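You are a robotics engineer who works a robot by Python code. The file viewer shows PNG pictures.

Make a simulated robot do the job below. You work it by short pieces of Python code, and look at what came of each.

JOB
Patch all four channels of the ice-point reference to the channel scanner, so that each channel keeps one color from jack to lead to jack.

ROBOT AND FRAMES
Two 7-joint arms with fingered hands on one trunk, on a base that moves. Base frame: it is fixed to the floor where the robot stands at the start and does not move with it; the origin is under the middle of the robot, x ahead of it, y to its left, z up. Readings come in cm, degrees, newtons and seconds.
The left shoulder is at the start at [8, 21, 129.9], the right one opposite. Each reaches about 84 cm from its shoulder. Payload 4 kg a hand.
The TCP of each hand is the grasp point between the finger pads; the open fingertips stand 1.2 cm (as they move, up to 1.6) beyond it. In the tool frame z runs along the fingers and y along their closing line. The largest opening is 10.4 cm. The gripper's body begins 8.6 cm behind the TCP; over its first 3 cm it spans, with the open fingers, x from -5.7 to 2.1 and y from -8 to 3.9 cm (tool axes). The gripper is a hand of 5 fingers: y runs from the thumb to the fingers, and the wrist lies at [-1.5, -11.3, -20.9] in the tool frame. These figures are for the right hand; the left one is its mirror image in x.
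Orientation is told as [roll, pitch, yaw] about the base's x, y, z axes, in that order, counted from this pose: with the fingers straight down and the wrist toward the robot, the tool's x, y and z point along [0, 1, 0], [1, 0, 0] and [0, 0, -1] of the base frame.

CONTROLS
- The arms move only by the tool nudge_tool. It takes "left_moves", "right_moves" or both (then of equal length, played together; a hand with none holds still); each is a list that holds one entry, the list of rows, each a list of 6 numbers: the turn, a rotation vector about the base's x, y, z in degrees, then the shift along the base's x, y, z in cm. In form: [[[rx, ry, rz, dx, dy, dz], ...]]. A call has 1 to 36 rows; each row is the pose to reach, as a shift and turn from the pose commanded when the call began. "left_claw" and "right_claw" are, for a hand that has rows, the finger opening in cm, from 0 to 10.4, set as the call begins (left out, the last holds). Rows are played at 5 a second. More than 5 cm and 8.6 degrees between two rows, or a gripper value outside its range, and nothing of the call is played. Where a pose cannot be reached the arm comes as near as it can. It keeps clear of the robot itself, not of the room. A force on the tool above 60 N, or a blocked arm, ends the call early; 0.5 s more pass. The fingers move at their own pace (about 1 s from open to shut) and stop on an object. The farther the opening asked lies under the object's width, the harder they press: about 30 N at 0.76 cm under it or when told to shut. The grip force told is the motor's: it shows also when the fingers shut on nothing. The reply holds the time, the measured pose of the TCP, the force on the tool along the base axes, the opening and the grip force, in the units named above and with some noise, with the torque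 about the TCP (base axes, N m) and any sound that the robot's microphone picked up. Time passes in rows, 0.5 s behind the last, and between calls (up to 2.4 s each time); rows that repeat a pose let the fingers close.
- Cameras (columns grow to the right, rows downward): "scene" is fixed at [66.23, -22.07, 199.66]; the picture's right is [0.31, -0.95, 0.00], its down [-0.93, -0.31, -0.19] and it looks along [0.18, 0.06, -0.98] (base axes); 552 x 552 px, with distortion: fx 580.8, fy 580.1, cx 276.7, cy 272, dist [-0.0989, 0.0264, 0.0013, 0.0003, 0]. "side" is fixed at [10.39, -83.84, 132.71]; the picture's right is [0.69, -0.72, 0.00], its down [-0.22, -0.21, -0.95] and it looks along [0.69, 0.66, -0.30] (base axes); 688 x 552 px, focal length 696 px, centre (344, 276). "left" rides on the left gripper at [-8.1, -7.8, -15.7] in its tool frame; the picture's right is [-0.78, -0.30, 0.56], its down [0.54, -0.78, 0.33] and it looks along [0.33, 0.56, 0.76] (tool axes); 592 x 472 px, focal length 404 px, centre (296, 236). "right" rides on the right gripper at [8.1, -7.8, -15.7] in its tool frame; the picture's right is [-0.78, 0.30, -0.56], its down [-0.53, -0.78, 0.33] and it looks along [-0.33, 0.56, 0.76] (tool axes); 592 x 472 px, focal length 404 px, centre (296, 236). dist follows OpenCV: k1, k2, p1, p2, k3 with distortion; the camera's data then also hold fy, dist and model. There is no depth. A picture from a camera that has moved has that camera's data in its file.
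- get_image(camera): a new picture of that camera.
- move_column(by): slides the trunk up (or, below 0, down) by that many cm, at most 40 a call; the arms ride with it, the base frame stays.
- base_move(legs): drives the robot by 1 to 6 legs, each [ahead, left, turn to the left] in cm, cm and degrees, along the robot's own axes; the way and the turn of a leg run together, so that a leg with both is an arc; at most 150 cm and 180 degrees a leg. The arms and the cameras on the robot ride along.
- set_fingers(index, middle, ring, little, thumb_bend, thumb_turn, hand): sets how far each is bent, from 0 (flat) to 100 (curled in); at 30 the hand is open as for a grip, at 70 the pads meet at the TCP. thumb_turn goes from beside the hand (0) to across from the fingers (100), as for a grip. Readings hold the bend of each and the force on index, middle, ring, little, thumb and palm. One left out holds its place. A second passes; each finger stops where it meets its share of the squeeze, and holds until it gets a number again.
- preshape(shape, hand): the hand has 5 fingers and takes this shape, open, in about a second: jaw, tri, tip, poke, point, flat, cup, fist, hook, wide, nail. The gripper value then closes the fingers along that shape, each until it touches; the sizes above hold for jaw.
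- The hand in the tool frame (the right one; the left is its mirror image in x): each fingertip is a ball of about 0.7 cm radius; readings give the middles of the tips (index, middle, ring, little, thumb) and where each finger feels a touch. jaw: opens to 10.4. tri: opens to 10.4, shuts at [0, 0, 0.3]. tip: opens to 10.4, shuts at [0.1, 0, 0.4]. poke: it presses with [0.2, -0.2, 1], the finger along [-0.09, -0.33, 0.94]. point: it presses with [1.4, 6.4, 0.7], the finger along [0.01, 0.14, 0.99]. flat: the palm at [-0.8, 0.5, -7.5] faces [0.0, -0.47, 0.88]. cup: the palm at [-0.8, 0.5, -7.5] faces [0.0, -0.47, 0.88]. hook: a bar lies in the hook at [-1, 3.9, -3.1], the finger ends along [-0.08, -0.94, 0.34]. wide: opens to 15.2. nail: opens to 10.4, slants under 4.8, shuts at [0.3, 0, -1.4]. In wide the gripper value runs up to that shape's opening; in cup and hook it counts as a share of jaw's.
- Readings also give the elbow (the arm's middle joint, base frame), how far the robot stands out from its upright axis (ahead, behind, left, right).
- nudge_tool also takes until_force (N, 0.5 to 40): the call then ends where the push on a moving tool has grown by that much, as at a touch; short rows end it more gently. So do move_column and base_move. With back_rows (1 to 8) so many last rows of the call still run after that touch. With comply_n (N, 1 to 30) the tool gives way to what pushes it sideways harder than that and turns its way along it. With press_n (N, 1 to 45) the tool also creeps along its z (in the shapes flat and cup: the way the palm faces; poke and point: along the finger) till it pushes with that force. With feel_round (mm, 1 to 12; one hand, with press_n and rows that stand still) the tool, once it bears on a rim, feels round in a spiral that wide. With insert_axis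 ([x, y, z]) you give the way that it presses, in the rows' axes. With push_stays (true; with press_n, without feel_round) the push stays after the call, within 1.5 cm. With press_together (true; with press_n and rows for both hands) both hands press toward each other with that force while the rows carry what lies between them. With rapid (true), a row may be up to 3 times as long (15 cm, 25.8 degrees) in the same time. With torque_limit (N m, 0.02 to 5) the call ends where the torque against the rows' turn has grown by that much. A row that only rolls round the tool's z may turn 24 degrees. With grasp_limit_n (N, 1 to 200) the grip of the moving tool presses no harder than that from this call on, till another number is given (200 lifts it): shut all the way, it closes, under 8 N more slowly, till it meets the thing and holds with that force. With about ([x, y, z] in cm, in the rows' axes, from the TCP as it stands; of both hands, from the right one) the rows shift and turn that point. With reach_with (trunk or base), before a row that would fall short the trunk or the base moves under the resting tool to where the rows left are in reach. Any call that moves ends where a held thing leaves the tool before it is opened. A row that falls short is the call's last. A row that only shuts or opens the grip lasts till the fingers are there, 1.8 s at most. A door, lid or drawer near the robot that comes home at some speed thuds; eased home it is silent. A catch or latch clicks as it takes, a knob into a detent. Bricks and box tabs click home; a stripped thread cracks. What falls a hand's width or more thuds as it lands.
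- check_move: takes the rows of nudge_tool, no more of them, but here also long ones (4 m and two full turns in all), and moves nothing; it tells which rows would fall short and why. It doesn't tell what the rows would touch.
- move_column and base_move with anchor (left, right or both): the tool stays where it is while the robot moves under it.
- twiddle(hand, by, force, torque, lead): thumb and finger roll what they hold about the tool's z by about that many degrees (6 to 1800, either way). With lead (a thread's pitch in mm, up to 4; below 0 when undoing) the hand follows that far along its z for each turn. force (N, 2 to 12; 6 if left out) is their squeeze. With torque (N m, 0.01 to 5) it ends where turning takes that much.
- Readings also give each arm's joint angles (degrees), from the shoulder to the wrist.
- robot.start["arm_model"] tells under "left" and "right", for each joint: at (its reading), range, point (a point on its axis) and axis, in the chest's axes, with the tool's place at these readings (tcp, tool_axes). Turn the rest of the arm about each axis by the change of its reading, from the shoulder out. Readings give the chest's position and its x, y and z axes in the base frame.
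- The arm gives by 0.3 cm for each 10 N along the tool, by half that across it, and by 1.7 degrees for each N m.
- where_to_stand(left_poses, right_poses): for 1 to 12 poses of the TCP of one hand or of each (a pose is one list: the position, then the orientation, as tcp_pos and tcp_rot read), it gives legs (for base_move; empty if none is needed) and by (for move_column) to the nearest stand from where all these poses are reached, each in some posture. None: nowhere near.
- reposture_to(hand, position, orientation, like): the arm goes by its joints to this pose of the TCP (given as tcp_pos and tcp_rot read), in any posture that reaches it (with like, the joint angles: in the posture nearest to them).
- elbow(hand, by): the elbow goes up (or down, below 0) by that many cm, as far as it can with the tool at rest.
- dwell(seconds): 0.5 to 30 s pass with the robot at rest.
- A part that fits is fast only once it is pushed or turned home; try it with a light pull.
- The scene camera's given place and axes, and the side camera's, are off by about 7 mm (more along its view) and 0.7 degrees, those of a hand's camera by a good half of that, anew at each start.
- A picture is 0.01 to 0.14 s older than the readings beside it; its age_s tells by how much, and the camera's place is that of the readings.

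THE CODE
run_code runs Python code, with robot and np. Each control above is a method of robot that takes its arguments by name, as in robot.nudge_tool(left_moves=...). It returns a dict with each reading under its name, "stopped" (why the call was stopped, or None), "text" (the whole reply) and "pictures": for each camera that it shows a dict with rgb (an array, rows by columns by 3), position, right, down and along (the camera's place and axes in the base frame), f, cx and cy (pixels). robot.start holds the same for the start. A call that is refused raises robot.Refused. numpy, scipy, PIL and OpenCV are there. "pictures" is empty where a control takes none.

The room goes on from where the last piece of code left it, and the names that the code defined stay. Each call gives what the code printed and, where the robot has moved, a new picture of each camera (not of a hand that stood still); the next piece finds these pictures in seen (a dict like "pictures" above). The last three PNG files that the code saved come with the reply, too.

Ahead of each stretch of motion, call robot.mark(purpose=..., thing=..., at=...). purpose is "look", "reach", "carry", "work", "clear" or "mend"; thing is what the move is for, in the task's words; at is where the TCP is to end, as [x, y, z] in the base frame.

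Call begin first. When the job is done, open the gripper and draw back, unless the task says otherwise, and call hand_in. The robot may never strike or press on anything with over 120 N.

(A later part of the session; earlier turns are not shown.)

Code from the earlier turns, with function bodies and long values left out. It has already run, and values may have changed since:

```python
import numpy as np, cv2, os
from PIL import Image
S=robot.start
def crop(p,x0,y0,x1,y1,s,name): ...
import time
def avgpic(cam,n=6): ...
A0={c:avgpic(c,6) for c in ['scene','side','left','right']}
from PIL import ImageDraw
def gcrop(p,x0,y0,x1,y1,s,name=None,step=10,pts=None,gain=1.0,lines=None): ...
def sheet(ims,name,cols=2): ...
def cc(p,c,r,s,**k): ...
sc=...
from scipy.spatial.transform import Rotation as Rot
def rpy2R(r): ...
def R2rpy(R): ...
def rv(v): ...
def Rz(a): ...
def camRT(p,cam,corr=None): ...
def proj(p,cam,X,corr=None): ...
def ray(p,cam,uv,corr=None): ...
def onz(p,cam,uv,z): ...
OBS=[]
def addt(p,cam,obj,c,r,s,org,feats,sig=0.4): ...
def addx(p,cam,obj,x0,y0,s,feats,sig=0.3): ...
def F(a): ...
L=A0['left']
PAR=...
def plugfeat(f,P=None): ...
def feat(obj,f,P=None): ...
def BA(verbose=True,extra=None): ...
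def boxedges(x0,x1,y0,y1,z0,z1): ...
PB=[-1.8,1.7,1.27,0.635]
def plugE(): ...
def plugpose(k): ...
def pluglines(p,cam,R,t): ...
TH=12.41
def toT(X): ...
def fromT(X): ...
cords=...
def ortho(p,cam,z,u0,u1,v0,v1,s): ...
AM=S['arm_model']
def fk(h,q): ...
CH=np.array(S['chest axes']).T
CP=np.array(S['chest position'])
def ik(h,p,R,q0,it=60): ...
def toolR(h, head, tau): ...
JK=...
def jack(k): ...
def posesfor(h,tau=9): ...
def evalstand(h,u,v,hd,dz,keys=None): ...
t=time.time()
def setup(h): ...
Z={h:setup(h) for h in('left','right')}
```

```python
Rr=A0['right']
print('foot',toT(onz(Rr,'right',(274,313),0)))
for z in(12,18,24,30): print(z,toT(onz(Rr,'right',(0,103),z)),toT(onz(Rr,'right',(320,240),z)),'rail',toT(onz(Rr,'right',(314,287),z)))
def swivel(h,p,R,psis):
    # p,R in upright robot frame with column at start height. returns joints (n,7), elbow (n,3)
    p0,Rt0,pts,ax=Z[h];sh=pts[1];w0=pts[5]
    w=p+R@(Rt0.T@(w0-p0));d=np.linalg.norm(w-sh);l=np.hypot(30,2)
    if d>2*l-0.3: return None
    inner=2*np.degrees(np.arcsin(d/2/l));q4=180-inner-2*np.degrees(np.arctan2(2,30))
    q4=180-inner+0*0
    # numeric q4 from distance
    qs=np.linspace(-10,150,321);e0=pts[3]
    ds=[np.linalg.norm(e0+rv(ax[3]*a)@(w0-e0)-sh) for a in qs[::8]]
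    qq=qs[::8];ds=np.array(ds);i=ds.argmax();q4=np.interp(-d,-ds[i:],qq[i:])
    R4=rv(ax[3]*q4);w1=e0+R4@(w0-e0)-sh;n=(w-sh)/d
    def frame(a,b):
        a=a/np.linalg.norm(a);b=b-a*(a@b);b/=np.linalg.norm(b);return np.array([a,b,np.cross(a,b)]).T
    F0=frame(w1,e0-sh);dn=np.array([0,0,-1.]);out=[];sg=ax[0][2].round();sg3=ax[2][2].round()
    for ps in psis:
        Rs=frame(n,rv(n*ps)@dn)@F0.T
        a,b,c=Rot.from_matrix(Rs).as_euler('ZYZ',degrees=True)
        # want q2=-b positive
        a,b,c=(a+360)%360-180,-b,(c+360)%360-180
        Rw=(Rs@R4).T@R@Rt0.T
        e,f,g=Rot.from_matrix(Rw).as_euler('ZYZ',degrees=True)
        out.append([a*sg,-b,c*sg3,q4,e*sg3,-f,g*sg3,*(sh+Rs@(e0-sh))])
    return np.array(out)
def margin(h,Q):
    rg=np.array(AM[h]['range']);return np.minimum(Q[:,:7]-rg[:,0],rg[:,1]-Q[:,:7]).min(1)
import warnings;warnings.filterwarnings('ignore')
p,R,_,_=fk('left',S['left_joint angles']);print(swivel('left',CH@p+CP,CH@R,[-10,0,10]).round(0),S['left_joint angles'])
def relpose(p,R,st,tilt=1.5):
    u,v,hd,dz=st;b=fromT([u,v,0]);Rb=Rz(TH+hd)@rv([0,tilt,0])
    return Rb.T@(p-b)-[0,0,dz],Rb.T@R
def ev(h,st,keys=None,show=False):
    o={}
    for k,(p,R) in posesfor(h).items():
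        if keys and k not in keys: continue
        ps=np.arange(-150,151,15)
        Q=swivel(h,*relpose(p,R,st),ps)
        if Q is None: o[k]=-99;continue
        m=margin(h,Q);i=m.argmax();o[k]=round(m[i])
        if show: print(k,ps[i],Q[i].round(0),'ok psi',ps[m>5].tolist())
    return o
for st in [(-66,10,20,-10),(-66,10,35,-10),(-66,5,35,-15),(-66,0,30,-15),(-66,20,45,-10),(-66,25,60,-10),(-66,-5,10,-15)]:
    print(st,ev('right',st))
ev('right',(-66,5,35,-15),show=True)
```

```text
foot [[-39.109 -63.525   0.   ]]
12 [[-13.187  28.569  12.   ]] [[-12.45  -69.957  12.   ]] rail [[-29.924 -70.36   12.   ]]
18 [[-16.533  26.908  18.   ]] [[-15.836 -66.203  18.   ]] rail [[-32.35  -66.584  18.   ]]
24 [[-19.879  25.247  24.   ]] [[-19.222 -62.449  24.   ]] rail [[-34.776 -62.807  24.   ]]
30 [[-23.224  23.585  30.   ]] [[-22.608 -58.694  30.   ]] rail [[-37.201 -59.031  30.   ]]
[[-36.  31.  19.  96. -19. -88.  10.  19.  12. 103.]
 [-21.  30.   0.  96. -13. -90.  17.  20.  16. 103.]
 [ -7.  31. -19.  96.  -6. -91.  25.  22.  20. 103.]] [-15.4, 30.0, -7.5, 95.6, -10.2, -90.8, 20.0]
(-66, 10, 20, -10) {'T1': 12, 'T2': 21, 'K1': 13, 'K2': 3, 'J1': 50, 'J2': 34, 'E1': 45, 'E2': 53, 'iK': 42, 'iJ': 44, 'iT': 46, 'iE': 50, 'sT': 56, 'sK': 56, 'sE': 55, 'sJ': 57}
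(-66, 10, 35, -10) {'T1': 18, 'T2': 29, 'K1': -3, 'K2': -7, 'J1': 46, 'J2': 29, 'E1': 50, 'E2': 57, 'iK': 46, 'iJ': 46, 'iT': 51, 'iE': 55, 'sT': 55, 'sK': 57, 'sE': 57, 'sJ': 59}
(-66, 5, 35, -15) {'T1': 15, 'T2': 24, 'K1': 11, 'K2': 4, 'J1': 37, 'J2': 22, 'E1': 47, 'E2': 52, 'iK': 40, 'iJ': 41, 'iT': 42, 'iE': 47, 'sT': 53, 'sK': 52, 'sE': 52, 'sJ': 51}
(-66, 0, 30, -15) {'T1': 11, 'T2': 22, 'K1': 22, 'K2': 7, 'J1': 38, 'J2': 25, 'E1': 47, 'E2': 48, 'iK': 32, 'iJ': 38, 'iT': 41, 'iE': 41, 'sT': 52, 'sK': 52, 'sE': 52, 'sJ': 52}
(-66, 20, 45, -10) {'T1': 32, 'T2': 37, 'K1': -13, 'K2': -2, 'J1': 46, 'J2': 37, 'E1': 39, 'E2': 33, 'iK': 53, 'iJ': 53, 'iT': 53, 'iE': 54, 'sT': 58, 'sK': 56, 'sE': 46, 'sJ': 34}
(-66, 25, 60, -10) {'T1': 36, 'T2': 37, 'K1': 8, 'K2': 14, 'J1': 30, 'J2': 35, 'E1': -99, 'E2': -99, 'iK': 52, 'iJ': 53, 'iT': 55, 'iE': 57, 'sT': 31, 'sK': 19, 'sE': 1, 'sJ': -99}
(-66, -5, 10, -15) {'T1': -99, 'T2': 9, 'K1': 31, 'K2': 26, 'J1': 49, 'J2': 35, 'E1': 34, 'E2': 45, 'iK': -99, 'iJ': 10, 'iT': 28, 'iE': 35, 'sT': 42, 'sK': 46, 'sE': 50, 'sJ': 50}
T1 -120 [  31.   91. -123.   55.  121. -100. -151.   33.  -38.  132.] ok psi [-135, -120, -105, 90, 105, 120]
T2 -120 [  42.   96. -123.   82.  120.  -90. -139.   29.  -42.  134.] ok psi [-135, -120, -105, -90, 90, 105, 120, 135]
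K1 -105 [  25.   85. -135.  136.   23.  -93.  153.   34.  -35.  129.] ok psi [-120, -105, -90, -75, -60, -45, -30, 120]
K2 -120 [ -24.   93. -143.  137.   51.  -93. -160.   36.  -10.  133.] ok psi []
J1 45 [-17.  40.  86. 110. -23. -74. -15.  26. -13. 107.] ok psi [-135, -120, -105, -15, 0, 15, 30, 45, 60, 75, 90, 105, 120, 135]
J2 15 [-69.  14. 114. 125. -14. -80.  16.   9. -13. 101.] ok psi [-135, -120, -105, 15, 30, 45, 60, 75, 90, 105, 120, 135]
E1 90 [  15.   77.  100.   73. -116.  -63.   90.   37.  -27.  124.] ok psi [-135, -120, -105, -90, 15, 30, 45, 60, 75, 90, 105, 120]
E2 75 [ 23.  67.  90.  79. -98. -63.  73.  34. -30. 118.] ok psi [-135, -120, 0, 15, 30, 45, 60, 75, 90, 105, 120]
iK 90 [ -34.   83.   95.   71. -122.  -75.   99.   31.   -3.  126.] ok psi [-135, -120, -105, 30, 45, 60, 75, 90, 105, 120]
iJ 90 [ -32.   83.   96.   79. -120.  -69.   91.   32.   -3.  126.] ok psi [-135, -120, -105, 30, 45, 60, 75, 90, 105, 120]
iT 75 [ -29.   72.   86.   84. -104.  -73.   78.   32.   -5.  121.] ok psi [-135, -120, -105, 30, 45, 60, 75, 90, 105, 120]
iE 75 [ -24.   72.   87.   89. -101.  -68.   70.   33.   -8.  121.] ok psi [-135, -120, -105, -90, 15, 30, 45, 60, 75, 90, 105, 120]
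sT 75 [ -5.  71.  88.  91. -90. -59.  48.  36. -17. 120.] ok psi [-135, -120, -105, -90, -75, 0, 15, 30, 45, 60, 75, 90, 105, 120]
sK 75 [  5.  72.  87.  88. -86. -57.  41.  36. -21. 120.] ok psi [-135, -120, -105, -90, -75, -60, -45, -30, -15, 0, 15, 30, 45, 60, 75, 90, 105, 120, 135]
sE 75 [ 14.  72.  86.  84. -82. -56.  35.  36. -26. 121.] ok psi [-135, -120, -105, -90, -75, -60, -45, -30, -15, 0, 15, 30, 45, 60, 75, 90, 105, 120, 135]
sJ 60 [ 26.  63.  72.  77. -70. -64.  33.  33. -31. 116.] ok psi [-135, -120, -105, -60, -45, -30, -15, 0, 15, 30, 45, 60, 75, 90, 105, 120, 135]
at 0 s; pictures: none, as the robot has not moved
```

```python
def ev2(h,st,pmax=105):
    o={}
    for k,(p,R) in posesfor(h).items():
        ps=np.arange(0,pmax+1,15)
        Q=swivel(h,*relpose(p,R,st),ps)
        if Q is None: o[k]=-99;continue
        Q[:,3]=np.where(Q[:,3]<30,2+(Q[:,3]-20),Q[:,3])
        m=margin(h,Q);i=m.argmax();o[k]=round(m[i])
    return o
res=[]
for u in(-70,-67):
  for v in(5,10,15):
    for hd in(20,30,40):
      for dz in(0,-5,-10):
        o=ev2('right',(u,v,hd,dz));res.append((min(o.values()),(u,v,hd,dz),o))
res.sort(key=lambda a:-a[0])
for r_ in res[:8]: print(r_)
def rows_to(p0,R0_,way,step=4.0,astep=7.5):
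    rows=[];pa,Ra=np.array(p0,float),R0_
    for p,R in way:
        p=np.array(p,float);w=Rot.from_matrix(R@Ra.T).as_rotvec(degrees=True)
        n=max(1,int(np.ceil(max(np.linalg.norm(p-pa)/step,np.linalg.norm(w)/astep))))
        for i in range(1,n+1):
            Ri=rv(w*i/n)@Ra;pi=pa+(p-pa)*i/n
            rows.append([*Rot.from_matrix(Ri@R0_.T).as_rotvec(degrees=True),*(pi-p0)])
        pa,Ra=p,R
    return [[float(x) for x in r] for r in rows]
pR=np.array(S['right_tcp_pos']);RR=rpy2R(S['right_tcp_rot'])
def emu(st,keys):
    o=posesfor('right');way=[relpose(*o[k],st,0) for k in keys]
    rows=rows_to(pR,RR,way,100,60)
    return robot.check_move(right_moves=[rows])['text']
st=(-68,12,28,-5)
for ks in(['J2','iJ'],['J2','iJ','E1','iE'],['iE','E2','sE','J1','sJ'],['iT','T1'],['iT','T2'],['K2','iK'],['K1','sK']):
    print(ks,emu(st,ks))
```

```text
(-12, (-70, 15, 20, -10), {'T1': 6, 'T2': 24, 'K1': 8, 'K2': -12, 'J1': 56, 'J2': 42, 'E1': 35, 'E2': 44, 'iK': 42, 'iJ': 44, 'iT': 48, 'iE': 52, 'sT': 54, 'sK': 55, 'sE': 52, 'sJ': 42})
(-14, (-70, 5, 30, -5), {'T1': -11, 'T2': 15, 'K1': 9, 'K2': -14, 'J1': 59, 'J2': 39, 'E1': 45, 'E2': 54, 'iK': 41, 'iJ': 44, 'iT': 47, 'iE': 52, 'sT': 56, 'sK': 57, 'sE': 59, 'sJ': 56})
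(-14, (-70, 10, 20, -10), {'T1': -9, 'T2': 17, 'K1': 11, 'K2': -14, 'J1': 58, 'J2': 41, 'E1': 42, 'E2': 49, 'iK': 39, 'iJ': 42, 'iT': 44, 'iE': 49, 'sT': 55, 'sK': 54, 'sE': 55, 'sJ': 51})
(-15, (-70, 5, 30, -10), {'T1': 1, 'T2': 16, 'K1': 10, 'K2': -15, 'J1': 52, 'J2': 36, 'E1': 45, 'E2': 51, 'iK': 39, 'iJ': 43, 'iT': 45, 'iE': 48, 'sT': 56, 'sK': 56, 'sE': 55, 'sJ': 56})
(-15, (-70, 15, 20, -5), {'T1': -8, 'T2': 22, 'K1': 4, 'K2': -15, 'J1': 60, 'J2': 49, 'E1': 8, 'E2': 36, 'iK': 42, 'iJ': 47, 'iT': 52, 'iE': 56, 'sT': 58, 'sK': 53, 'sE': 46, 'sJ': 36})
(-18, (-70, 5, 40, 0), {'T1': -2, 'T2': 18, 'K1': -1, 'K2': -18, 'J1': 64, 'J2': 26, 'E1': 38, 'E2': 46, 'iK': 45, 'iJ': 49, 'iT': 54, 'iE': 52, 'sT': 61, 'sK': 62, 'sE': 57, 'sJ': 49})
(-18, (-70, 5, 40, -5), {'T1': 7, 'T2': 22, 'K1': 3, 'K2': -18, 'J1': 56, 'J2': 31, 'E1': 48, 'E2': 55, 'iK': 44, 'iJ': 46, 'iT': 51, 'iE': 55, 'sT': 56, 'sK': 59, 'sE': 61, 'sJ': 56})
(-18, (-70, 10, 30, 0), {'T1': -14, 'T2': 18, 'K1': -1, 'K2': -18, 'J1': 66, 'J2': 35, 'E1': 28, 'E2': 38, 'iK': 44, 'iJ': 50, 'iT': 55, 'iE': 54, 'sT': 60, 'sK': 56, 'sE': 49, 'sJ': 40})
['J2', 'iJ'] every row is in reach
right fingertips at the last pose, as now bent (base frame): [[51.7, -44.5, 90.6], [50.2, -43.9, 90.3], [48.6, -43.0, 90.4], [47.2, -42.0, 92.1], [56.6, -33.9, 90.6]]
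['J2', 'iJ', 'E1', 'iE'] every row is in reach
right fingertips at the last pose, as now bent (base frame): [[46.6, -54.1, 90.6], [45.1, -53.4, 90.3], [43.5, -52.6, 90.4], [42.1, -51.6, 92.1], [51.6, -43.5, 90.6]]
['iE', 'E2', 'sE', 'J1', 'sJ'] every row is in reach
right fingertips at the last pose, as now bent (base frame): [[32.5, -80.6, 90.6], [31.0, -79.9, 90.3], [29.4, -79.1, 90.4], [28.0, -78.1, 92.1], [37.4, -70.0, 90.6]]
['iT', 'T1'] every row is in reach
right fingertips at the last pose, as now bent (base frame): [[44.2, -32.0, 85.8], [44.2, -30.3, 85.4], [44.3, -28.6, 85.6], [44.5, -26.8, 87.2], [55.9, -31.8, 85.8]]
['iT', 'T2'] every row is in reach
right fingertips at the last pose, as now bent (base frame): [[35.2, -31.6, 85.8], [35.2, -30.0, 85.4], [35.2, -28.2, 85.6], [35.5, -26.5, 87.2], [46.9, -31.5, 85.8]]
['K2', 'iK'] right hand would fall short: row 1, 2 (row 1: the arm would meet the robot's body; short by 24.4 cm and 19.0 degrees; another posture of the arm reaches the last pose; with reach_with the robot looks for a place from which the rows are in reach)
right fingertips at the last pose, as now bent (base frame): [[54.2, -39.8, 90.6], [52.7, -39.1, 90.3], [51.2, -38.3, 90.4], [49.7, -37.3, 92.1], [59.2, -29.2, 90.6]]
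['K1', 'sK'] every row is in reach
right fingertips at the last pose, as now bent (base frame): [[37.6, -71.1, 90.6], [36.1, -70.4, 90.3], [34.5, -69.5, 90.4], [33.1, -68.5, 92.1], [42.5, -60.4, 90.6]]
at 0 s; pictures: scene, side
```

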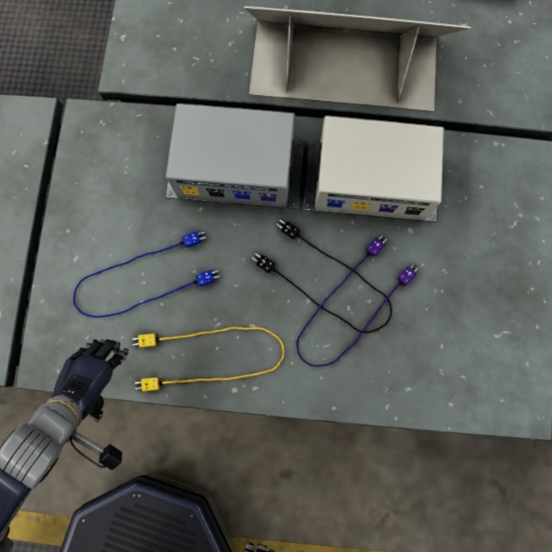

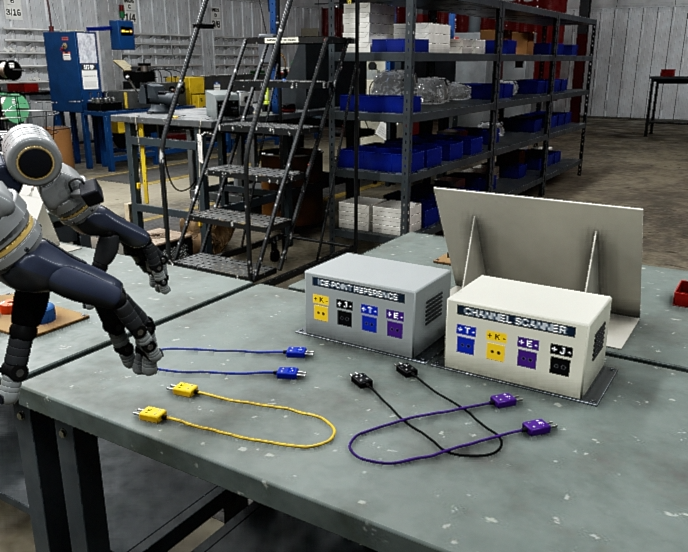

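```python
LAST=dict(S)
def show(r,h='right'):
    print('t',r.get('time'),'stopped',r['stopped'])
    p=np.array(r[h+'_tcp_pos']);print(' tcp',p,'T',toT(p)[0],'rot',r[h+'_tcp_rot'],'F',r[h+'_ft_force'],'M',r[h+'_torque'])
    print(' grip',r[h+'_grip_width'],r[h+'_grasp_force'],'ff',r[h+'_finger forces'],'bend',r[h+'_bend'])
    print(' tips',r[h+'_fingertips']);print(' q',r[h+'_joint angles'],'elbow',r[h+'_elbow'])
    print(' base',r['robot x, y, heading'],'chest',r['chest position'],r['chest axes'][0],'left',r['left_tcp_pos'])
def leg_to(st,cur):
    b=fromT([st[0],st[1],0])[:2];th=TH+st[2]-cur[2];a=np.radians(th)
    d=Rz(cur[2])[:2,:2].T@(b-np.array(cur[:2]))
    V=np.eye(2) if abs(a)<1e-4 else np.array([[np.sin(a)/a,-(1-np.cos(a))/a],[(1-np.cos(a))/a,np.sin(a)/a]])
    return [*map(float,np.linalg.solve(V,d)),float(th)]
leg=leg_to((-68,12,27),S['robot x, y, heading']);print(leg,fromT([-68,12,0]))
robot.mark(purpose='reach',thing='plug of the black lead',at=[float(x) for x in plugpose('J2')[1]+[0,0,0.6]])
r=robot.base_move(legs=[leg]);print(r['text']);LAST=r
```

```text
[28.361422309059307, -13.338392317013168, 39.51] [30.631 -2.912  0.   ]
time: 2.6
left_tcp_pos: [70.55, 38.19, 99.32]
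left_tcp_rot: [0.1, 1.9, 39.9]
left_ft_force: [0.2, 0.6, 1.2]
left_torque: [0.01, 0.03, 0.01]
left_grip_width: 10.39
left_grasp_force: 0.1
left_shape: jaw
left_bend: [30.0, 30.0, 30.0, 30.0, 30.0, 97.0]
left_finger forces: [0.1, 0.0, 0.1, 0.1, 0.0, 0.1]
left_fingertips: [[-0.67, 5.79, 0.29], [1.05, 5.88, 0.36], [2.8, 6.02, 0.0], [4.42, 5.7, -1.97], [0.05, -5.82, 0.15]]
left_joint angles: [-14.6, 34.4, -6.5, 86.0, -8.6, -87.1, 19.3]
left_elbow: [37.31, 24.99, 104.01]
right_tcp_pos: [73.54, -1.13, 104.72]
right_tcp_rot: [0.0, 3.2, 39.9]
right_ft_force: [0.0, -0.7, 0.9]
right_torque: [0.01, 0.01, 0.03]
right_grip_width: 10.35
right_grasp_force: 0.0
right_shape: jaw
right_bend: [30.0, 30.0, 30.0, 30.0, 30.0, 97.0]
right_finger forces: [0.0, 0.1, 0.0, 0.0, 0.0, 0.1]
right_fingertips: [[0.59, 5.77, 0.31], [-1.13, 5.93, 0.38], [-2.74, 5.87, -0.07], [-4.27, 5.77, -1.94], [-0.05, -5.95, 0.21]]
right_joint angles: [6.5, 9.1, 15.5, 138.9, 11.2, -115.6, -15.1]
right_elbow: [52.36, -12.19, 100.16]
trunk travel left (down, up): [-67.4, 16.6]
robot x, y, heading: [30.83, -3.52, 39.5]
stands out: [64.7, 27.0, 28.8, 31.9]
chest position: [31.08, -2.93, 129.86]
chest axes: [[0.7709, 0.6369, -0.0028], [-0.6369, 0.7709, 0.0009], [0.0027, 0.0011, 1.0]]
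at 3 s; pictures: scene, right, left, side
```

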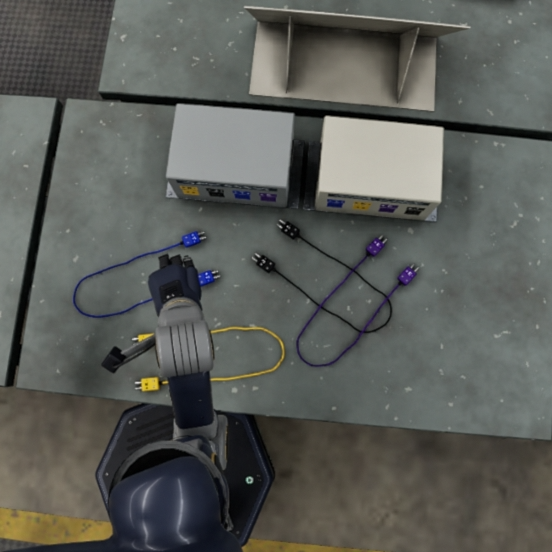

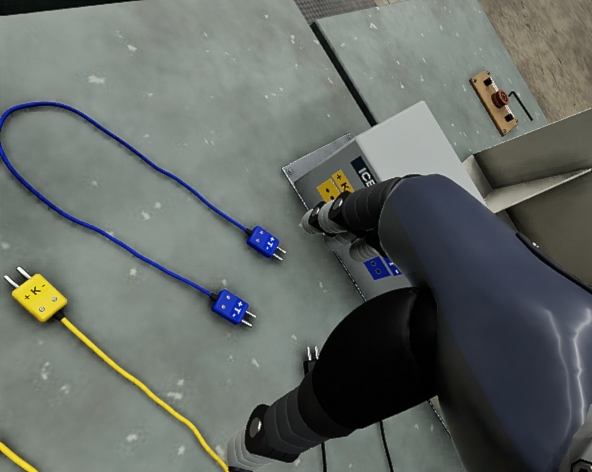

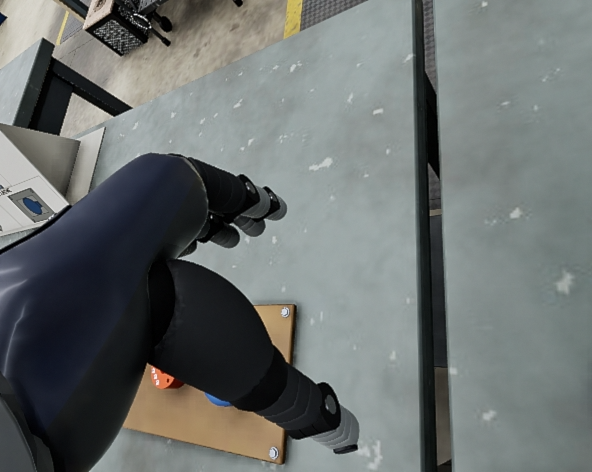

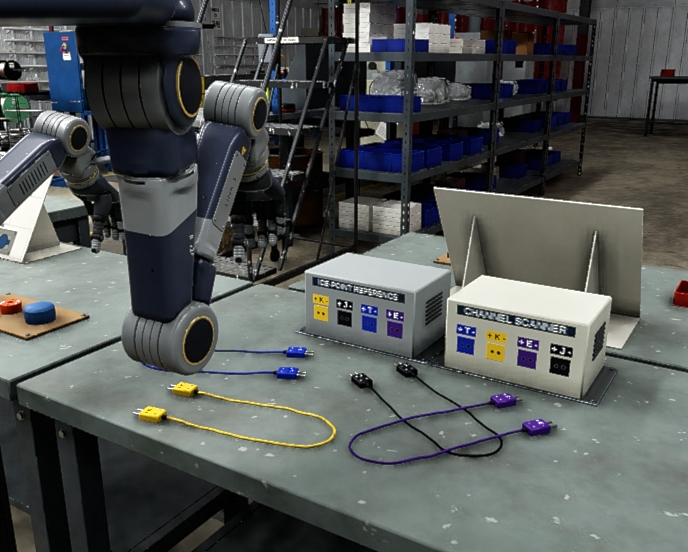

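```python
from scipy import ndimage as ndi
def blob(p,cam,X,ax1,ax2,rad,kind,search=0.35,res=0.025):
    # rectify a patch round X in the plane (ax1,ax2), find a round blob
    n=int((search+3*rad)/res);g=np.arange(-n,n+1)*res
    A,B=np.meshgrid(g,g,indexing='ij')
    P=X+A[...,None]*ax1+B[...,None]*ax2
    q=proj(p,cam,P.reshape(-1,3)).astype(np.float32)
    H,W=p['rgb'].shape[:2];c=proj(p,cam,X)[0]
    if not(3<c[0]<W-4 and 3<c[1]<H-4): return None
    im=cv2.remap(p['rgb'].astype(np.float32),q[:,0].reshape(A.shape),q[:,1].reshape(A.shape),cv2.INTER_CUBIC,borderMode=cv2.BORDER_REPLICATE)
    v=im.min(2) if kind=='bright' else -im.max(2)
    sg=rad/res/1.41
    Lg=-ndi.gaussian_laplace(v,sg)*sg*sg
    Lg[np.hypot(A,B)>search]=-1e9
    i,j=np.unravel_index(Lg.argmax(),Lg.shape)
    if np.hypot(A[i,j],B[i,j])>search-1.5*res: return None
    di=(Lg[i-1,j]-Lg[i+1,j])/(2*(Lg[i-1,j]-2*Lg[i,j]+Lg[i+1,j]));dj=(Lg[i,j-1]-Lg[i,j+1])/(2*(Lg[i,j-1]-2*Lg[i,j]+Lg[i,j+1]))
    Y=X+(A[i,j]+di*res)*ax1+(B[i,j]+dj*res)*ax2
    return proj(p,cam,Y)[0],Lg[i,j],Y-X
def detect(p,cam,items,name=None,search=0.4,r=32,s=6,shift=None):
    out=[];ims=[]
    for it in items:
        got=[];pred=[]
        if it in JK:
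            b,i=JK[it];Rb=Rz(PAR[b][2])
            for f in(f'{i}+',f'{i}-'):
                X=feat(b,f)+(0 if shift is None else shift);pred.append(proj(p,cam,X)[0]);d=blob(p,cam,X,Rb[:,1],Rb[:,2],0.2,'dark',search)
                if d: got.append((p,cam,b,f,d[0],0.3));print(it,f,d[0],round(d[1]),d[2]@Rb)
        else:
            for f in('s+','s-','p'):
                X=feat(it,f)+(0 if shift is None else shift);pred.append(proj(p,cam,X)[0])
                d=blob(p,cam,X,np.array([1,0,0.]),np.array([0,1,0.]),0.2,'dark' if(f=='p' and it[0]=='K') else 'bright',search)
                if d: got.append((p,cam,it,f,d[0],0.35));print(it,f,d[0],round(d[1]),d[2])
        out+=got
        ims.append(cc(p,np.mean(pred,0),r,s,pts=[g[4] for g in got],gain=1.4,lines=None if it in JK else pluglines(p,cam,*plugpose(it))))
    if name: sheet(ims,name,min(4,len(ims)))
    return out
p1=avgpic('right',3)
new=detect(p1,'right',['T1','T2','K1','iK','iT'],'a.png',0.55)
```

```text
T1 s+ [261.024 232.052] 89 [-0.055  0.274  0.   ]
T1 s- [257.122 239.949] 77 [-0.029  0.266  0.   ]
T1 p [271.752 238.546] 119 [0.013 0.272 0.   ]
T2 s+ [227.599 296.741] 100 [-0.018  0.316  0.   ]
T2 s- [222.625 306.283] 91 [-0.005  0.333  0.   ]
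T2 p [239.643 303.487] 130 [0.001 0.285 0.   ]
K1 s+ [ 41.207 308.334] 60 [0.067 0.317 0.   ]
K1 s- [ 53.436 298.132] 60 [0.047 0.328 0.   ]
K1 p [ 26.591 296.719] 70 [0.08  0.277 0.   ]
iK 0+ [327.061 189.984] 83 [-0.     0.262 -0.005]
iK 0- [331.766 197.484] 87 [-0.     0.3   -0.007]
iT 2+ [372.917 263.147] 49 [-0.     0.324 -0.025]
iT 2- [377.704 270.8  ] 53 [ 0.     0.314 -0.028]
at 3 s; pictures: a.png
```

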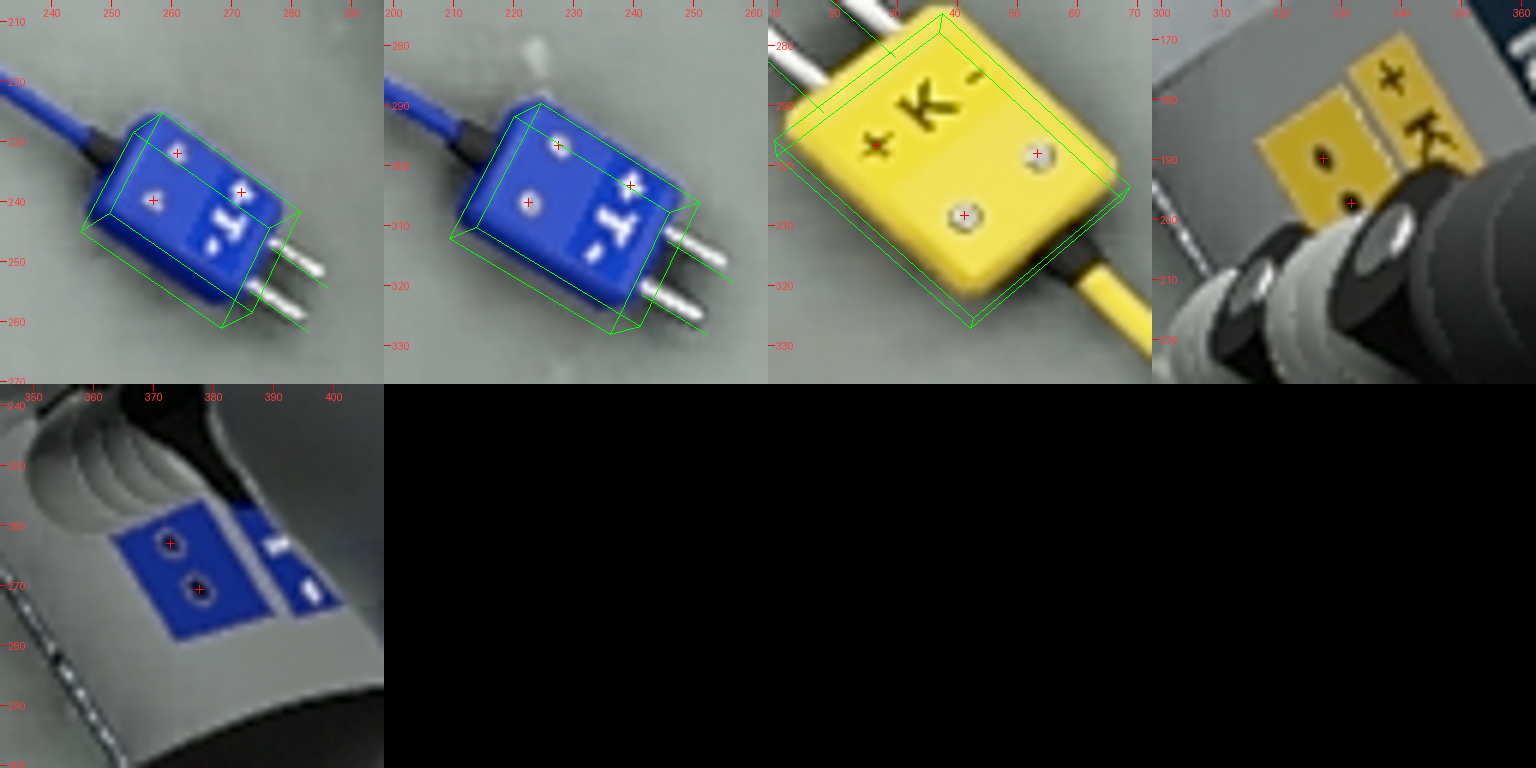

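```python
OBS+=new
r=robot.move_column(by=-6);show(r)
r=robot.preshape(shape='tri',hand='right');show(r);LAST=r
print(r['text'])
```

```text
t 4.0 stopped None
 tcp [73.42 -1.01 98.79] T [-25.802   4.662  98.79 ] rot [0.0, 3.1, 40.0] F [-0.7, -0.2, 0.4] M [-0.01, -0.02, 0.01]
 grip 10.35 0.0 ff [0.0, 0.0, 0.0, 0.0, 0.1, 0.0] bend [30.0, 30.0, 30.0, 30.0, 30.0, 97.0]
 tips [[0.59, 5.77, 0.31], [-1.13, 5.93, 0.38], [-2.74, 5.87, -0.07], [-4.27, 5.77, -1.94], [-0.05, -5.95, 0.21]]
 q [5.8, 9.0, 16.2, 139.0, 11.1, -115.4, -15.2] elbow [52.13, -12.19, 94.34]
 base [30.85, -3.52, 39.5] chest [30.94, -2.83, 123.94] [0.7709, 0.6369, -0.0022] left [70.53, 38.2, 93.52]
t 4.8 stopped None
 tcp [73.44 -1.01 98.74] T [-25.782   4.658  98.74 ] rot [0.0, 3.1, 40.0] F [0.5, 0.6, 0.6] M [-0.01, 0.0, 0.0]
 grip 10.2 0.0 ff [0.0, 0.1, 0.0, 0.0, 0.0, 0.0] bend [31.0, 30.0, 94.0, 92.0, 30.0, 97.0]
 tips [[0.86, 5.81, 0.33], [-0.97, 5.86, 0.39], [-2.53, -0.7, -5.33], [-3.63, -0.93, -5.64], [-0.05, -5.95, 0.21]]
 q [5.8, 8.9, 16.2, 138.9, 11.1, -115.4, -15.2] elbow [52.13, -12.19, 94.34]
 base [30.84, -3.52, 39.5] chest [30.96, -2.84, 123.94] [0.771, 0.6369, -0.0023] left [70.64, 38.14, 93.34]
time: 4.8
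left_tcp_pos: [70.64, 38.14, 93.34]
left_tcp_rot: [0.1, 1.9, 39.9]
left_ft_force: [-0.2, -0.1, 0.0]
left_torque: [-0.01, -0.02, 0.03]
left_grip_width: 10.39
left_grasp_force: 0.1
left_shape: jaw
left_bend: [30.0, 30.0, 30.0, 30.0, 30.0, 97.0]
left_finger forces: [0.0, 0.1, 0.0, 0.0, 0.0, 0.0]
left_fingertips: [[-0.67, 5.79, 0.29], [1.05, 5.88, 0.36], [2.8, 6.02, 0.0], [4.42, 5.7, -1.97], [0.05, -5.82, 0.15]]
left_joint angles: [-14.4, 34.3, -6.7, 86.0, -8.5, -87.0, 19.4]
left_elbow: [37.47, 25.07, 98.24]
right_tcp_pos: [73.44, -1.01, 98.74]
right_tcp_rot: [0.0, 3.1, 40.0]
right_ft_force: [0.5, 0.6, 0.6]
right_torque: [-0.01, 0.0, 0.0]
right_grip_width: 10.2
right_grasp_force: 0.0
right_shape: tri
right_bend: [31.0, 30.0, 94.0, 92.0, 30.0, 97.0]
right_finger forces: [0.0, 0.1, 0.0, 0.0, 0.0, 0.0]
right_fingertips: [[0.86, 5.81, 0.33], [-0.97, 5.86, 0.39], [-2.53, -0.7, -5.33], [-3.63, -0.93, -5.64], [-0.05, -5.95, 0.21]]
right_joint angles: [5.8, 8.9, 16.2, 138.9, 11.1, -115.4, -15.2]
right_elbow: [52.13, -12.19, 94.34]
trunk travel left (down, up): [-61.4, 22.6]
robot x, y, heading: [30.84, -3.52, 39.5]
stands out: [64.6, 27.0, 28.8, 31.9]
chest position: [30.96, -2.84, 123.94]
chest axes: [[0.771, 0.6369, -0.0023], [-0.6369, 0.771, 0.0006], [0.0022, 0.001, 1.0]]
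at 5 s; pictures: scene, right, left, side
```

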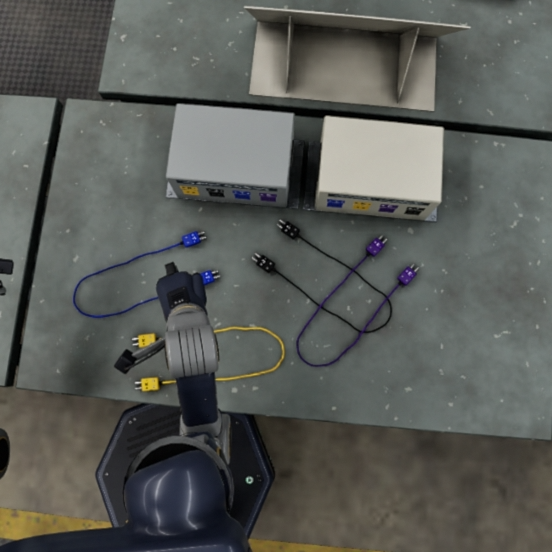

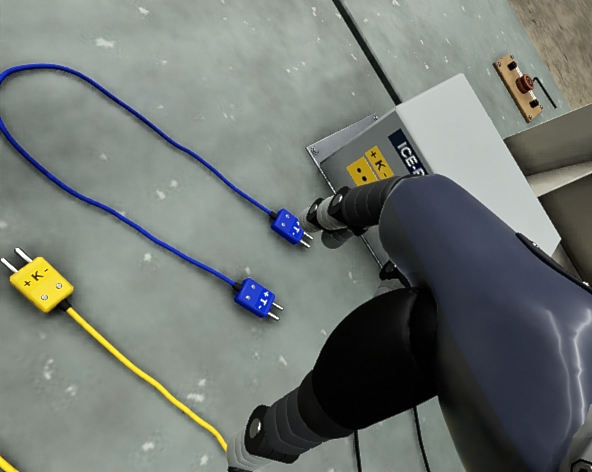

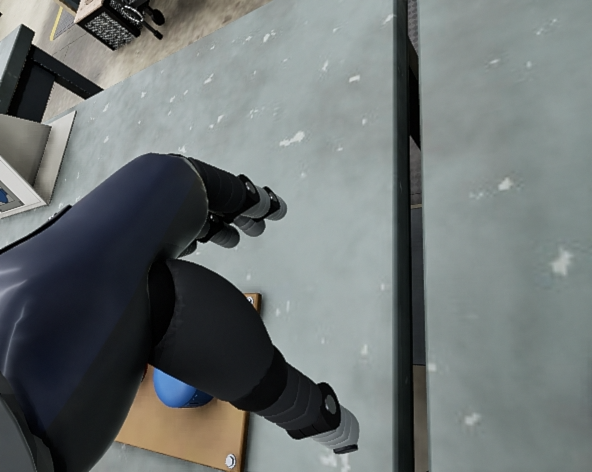

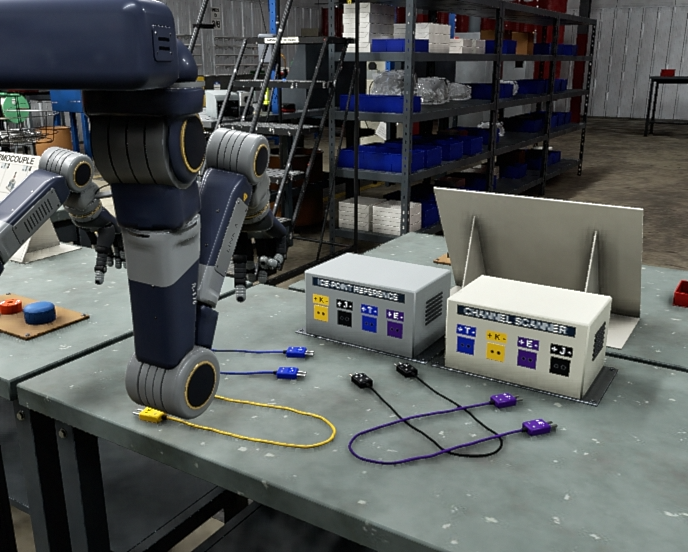

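```python
p2=avgpic('right',2)
new=detect(p2,'right',['T2','K1','iK'],None,0.55);OBS+=new
gcrop(seen['side'],0,140,90,280,6,'b.png',step=50)
def cur(r=None,h='right'):
    r=r or LAST;return np.array(r[h+'_tcp_pos'],float),rpy2R(r[h+'_tcp_rot'])
CMD=cur()
def smooth_rows(p0,Ra,way,step=3.5,astep=7.0,ease=True):
    # polyline through way points, corners rounded, resampled, with easing at both ends
    P=[np.array(p0,float)]+[np.array(w[0],float) for w in way];Rs=[Ra]+[w[1] for w in way]
    dense=[];
    for i in range(len(P)-1):
        w=Rot.from_matrix(Rs[i+1]@Rs[i].T).as_rotvec(degrees=True)
        L=max(np.linalg.norm(P[i+1]-P[i])/step,np.linalg.norm(w)/astep);n=max(1,int(round(L*20)))
        for k in range(1,n+1): dense.append(np.r_[Rot.from_matrix(rv(w*k/n)@Rs[i]@Ra.T).as_rotvec(degrees=True),P[i]+(P[i+1]-P[i])*k/n-P[0]])
    dense=np.array([np.zeros(6)]+dense)
    if ease:
        m=24;pad=np.r_[np.repeat(dense[:1],m,0),dense,np.repeat(dense[-1:],m,0)]
        ker=np.ones(m+1)/(m+1);dense=np.array([np.convolve(pad[:,j],ker,'valid') for j in range(6)]).T
    n=max(1,int(np.ceil((len(dense)-1)/20)))
    idx=np.linspace(0,len(dense)-1,n+1)[1:]
    return [[float(np.interp(i,np.arange(len(dense)),dense[:,j])) for j in range(6)] for i in idx]
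def go(way,claw=None,step=3.5,astep=7.0,ease=True,check=True,hold=0,**kw):
    global LAST,CMD
    rows=smooth_rows(CMD[0],CMD[1],way,step,astep,ease)
    rows+= [rows[-1]]*hold
    if check:
        t=robot.check_move(right_moves=[rows])['text']
        if 'every row is in reach' not in t: print(t);raise RuntimeError('not in reach')
    if claw is not None: kw['right_claw']=claw
    r=robot.nudge_tool(right_moves=[rows],**kw);LAST=r
    if r['stopped'] or 'press_n' in kw or 'comply_n' in kw: CMD=cur(r)
    else: CMD=(np.array(way[-1][0],float),way[-1][1])
    p,R=cur(r);print('rows',len(rows),'err',p-way[-1][0],Rot.from_matrix(R@way[-1][1].T).as_rotvec(degrees=True))
    show(r);return r
TAU=8
Rp,tp=plugpose('J2')
Rg=toolR('right',PAR['J2'][2],TAU)
r=go([(tp+Rp@[-1.5,0,7.5],Rg)],claw=4.4)
```

```text
T2 s+ [252.512 286.068] 89 [-0.209  0.374  0.   ]
T2 s- [247.237 296.758] 98 [-0.205  0.387  0.   ]
T2 p [265.791 293.733] 124 [-0.185  0.348  0.   ]
K1 s+ [ 43.782 296.583] 74 [-0.048  0.323  0.   ]
K1 s- [ 58.325 285.178] 71 [-0.051  0.311  0.   ]
K1 p [ 26.86  282.965] 74 [-0.028  0.273  0.   ]
iK 0+ [358.574 169.789] 95 [ 0.     0.33  -0.272]
iK 0- [363.843 178.251] 87 [-0.     0.344 -0.272]
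rows 10 err [ 0.073  0.064 -0.051] [0.284 0.223 0.004]
t 7.3 stopped None
 tcp [ 88.64 -12.57  87.9 ] T [-13.422  -9.899  87.9  ] rot [8.2, 0.3, -18.2] F [0.7, -0.2, 0.3] M [0.05, 0.03, -0.01]
 grip 4.44 0.0 ff [0.0, 0.0, 0.1, 0.0, 0.0, 0.0] bend [53.0, 53.0, 95.0, 96.0, 51.0, 100.0]
 tips [[0.77, 2.87, 0.44], [-0.89, 2.94, 0.32], [-2.56, -0.68, -5.51], [-3.73, -0.83, -6.15], [0.03, -3.05, 0.3]]
 q [13.8, 3.7, 25.1, 112.2, -6.3, -78.1, 20.3] elbow [50.26, -13.26, 93.86]
 base [30.84, -3.52, 39.5] chest [30.98, -2.86, 123.94] [0.771, 0.6369, -0.0023] left [70.66, 38.13, 93.33]
at 7 s; pictures: scene, right, side, b.png
```

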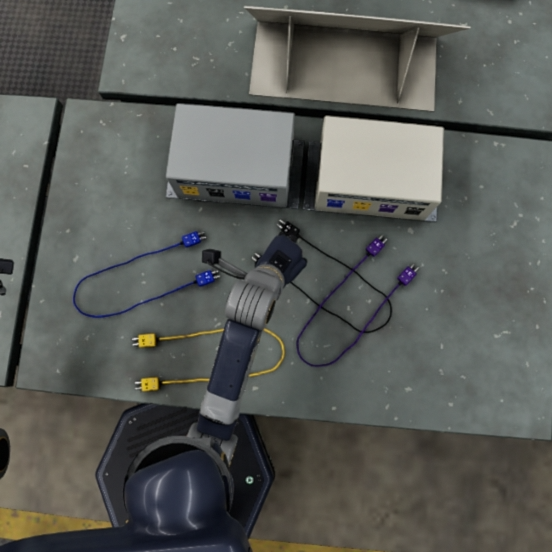

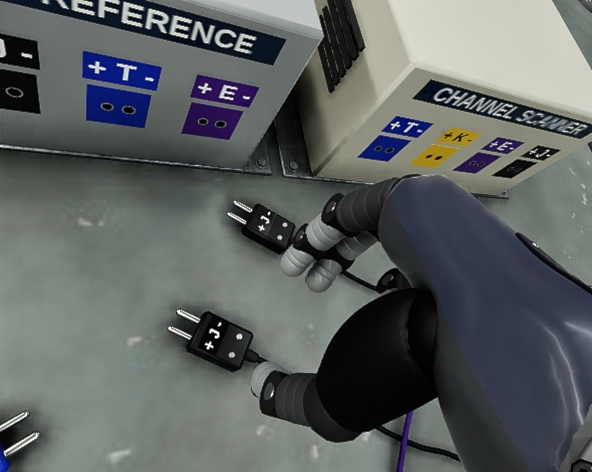

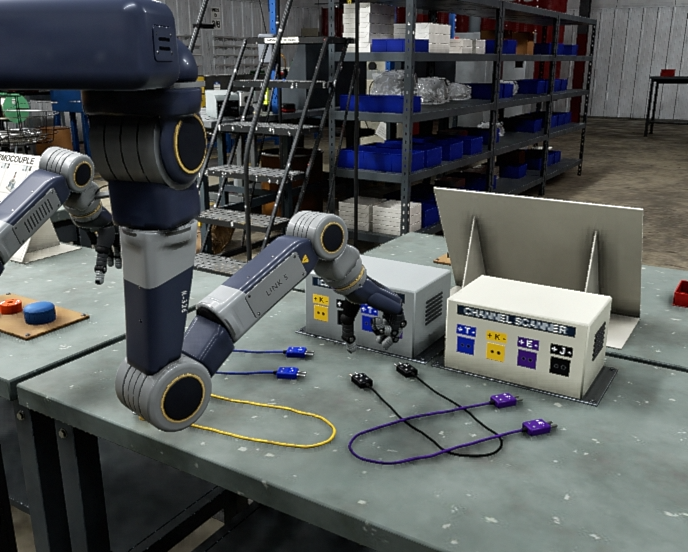

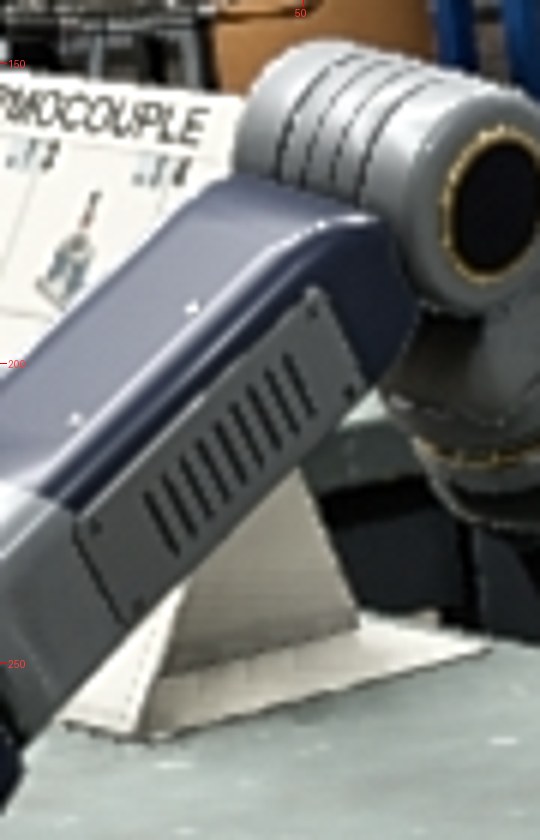

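```python
p3=avgpic('right',3)
print(p3['position'],seen['right']['position'],p3['along'],seen['right']['along'])
new=detect(p3,'right',['J1','J2','iJ','iT','iE','sT','sK','sE'],'a.png',0.55,r=45,s=4.4)
gcrop(p3,150,290,290,390,10,'b.png',gain=1.5)
```

```text
[ 83.13  -4.7  104.72] [ 83.13  -4.7  104.72] [ 0.457 -0.384 -0.803] [ 0.457 -0.384 -0.803]
J1 s+ [279.358 237.006] 109 [-0.1    0.068  0.   ]
J1 s- [284.51 224.24] 111 [-0.098  0.071  0.   ]
J1 p [261.129 227.497] 114 [-0.076  0.037  0.   ]
J2 s+ [231.45  354.425] 99 [-0.033  0.056  0.   ]
J2 s- [238.893 336.108] 117 [-0.038  0.069  0.   ]
J2 p [208.703 345.007] 133 [-0.039  0.025  0.   ]
iJ 1- [14.008 91.977] 36 [-0.     0.061 -0.262]
iT 2+ [106.694 106.339] 70 [-0.     0.044 -0.251]
iT 2- [128.212 109.534] 59 [-0.     0.054 -0.236]
iE 3+ [202.563 121.083] 56 [ 0.     0.035 -0.227]
iE 3- [220.099 123.829] 53 [-0.     0.038 -0.227]
sT 0+ [377.917 148.151] 55 [-0.     0.027 -0.155]
sT 0- [389.166 149.892] 55 [ 0.     0.023 -0.151]
sK 1+ [428.29  156.029] 72 [ 0.     0.041 -0.149]
sK 1- [437.894 157.506] 74 [ 0.     0.046 -0.145]
sE 2+ [472.139 162.651] 33 [-0.     0.037 -0.112]
sE 2- [480.447 163.937] 32 [ 0.     0.045 -0.108]
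at 7 s; pictures: a.png, b.png
```

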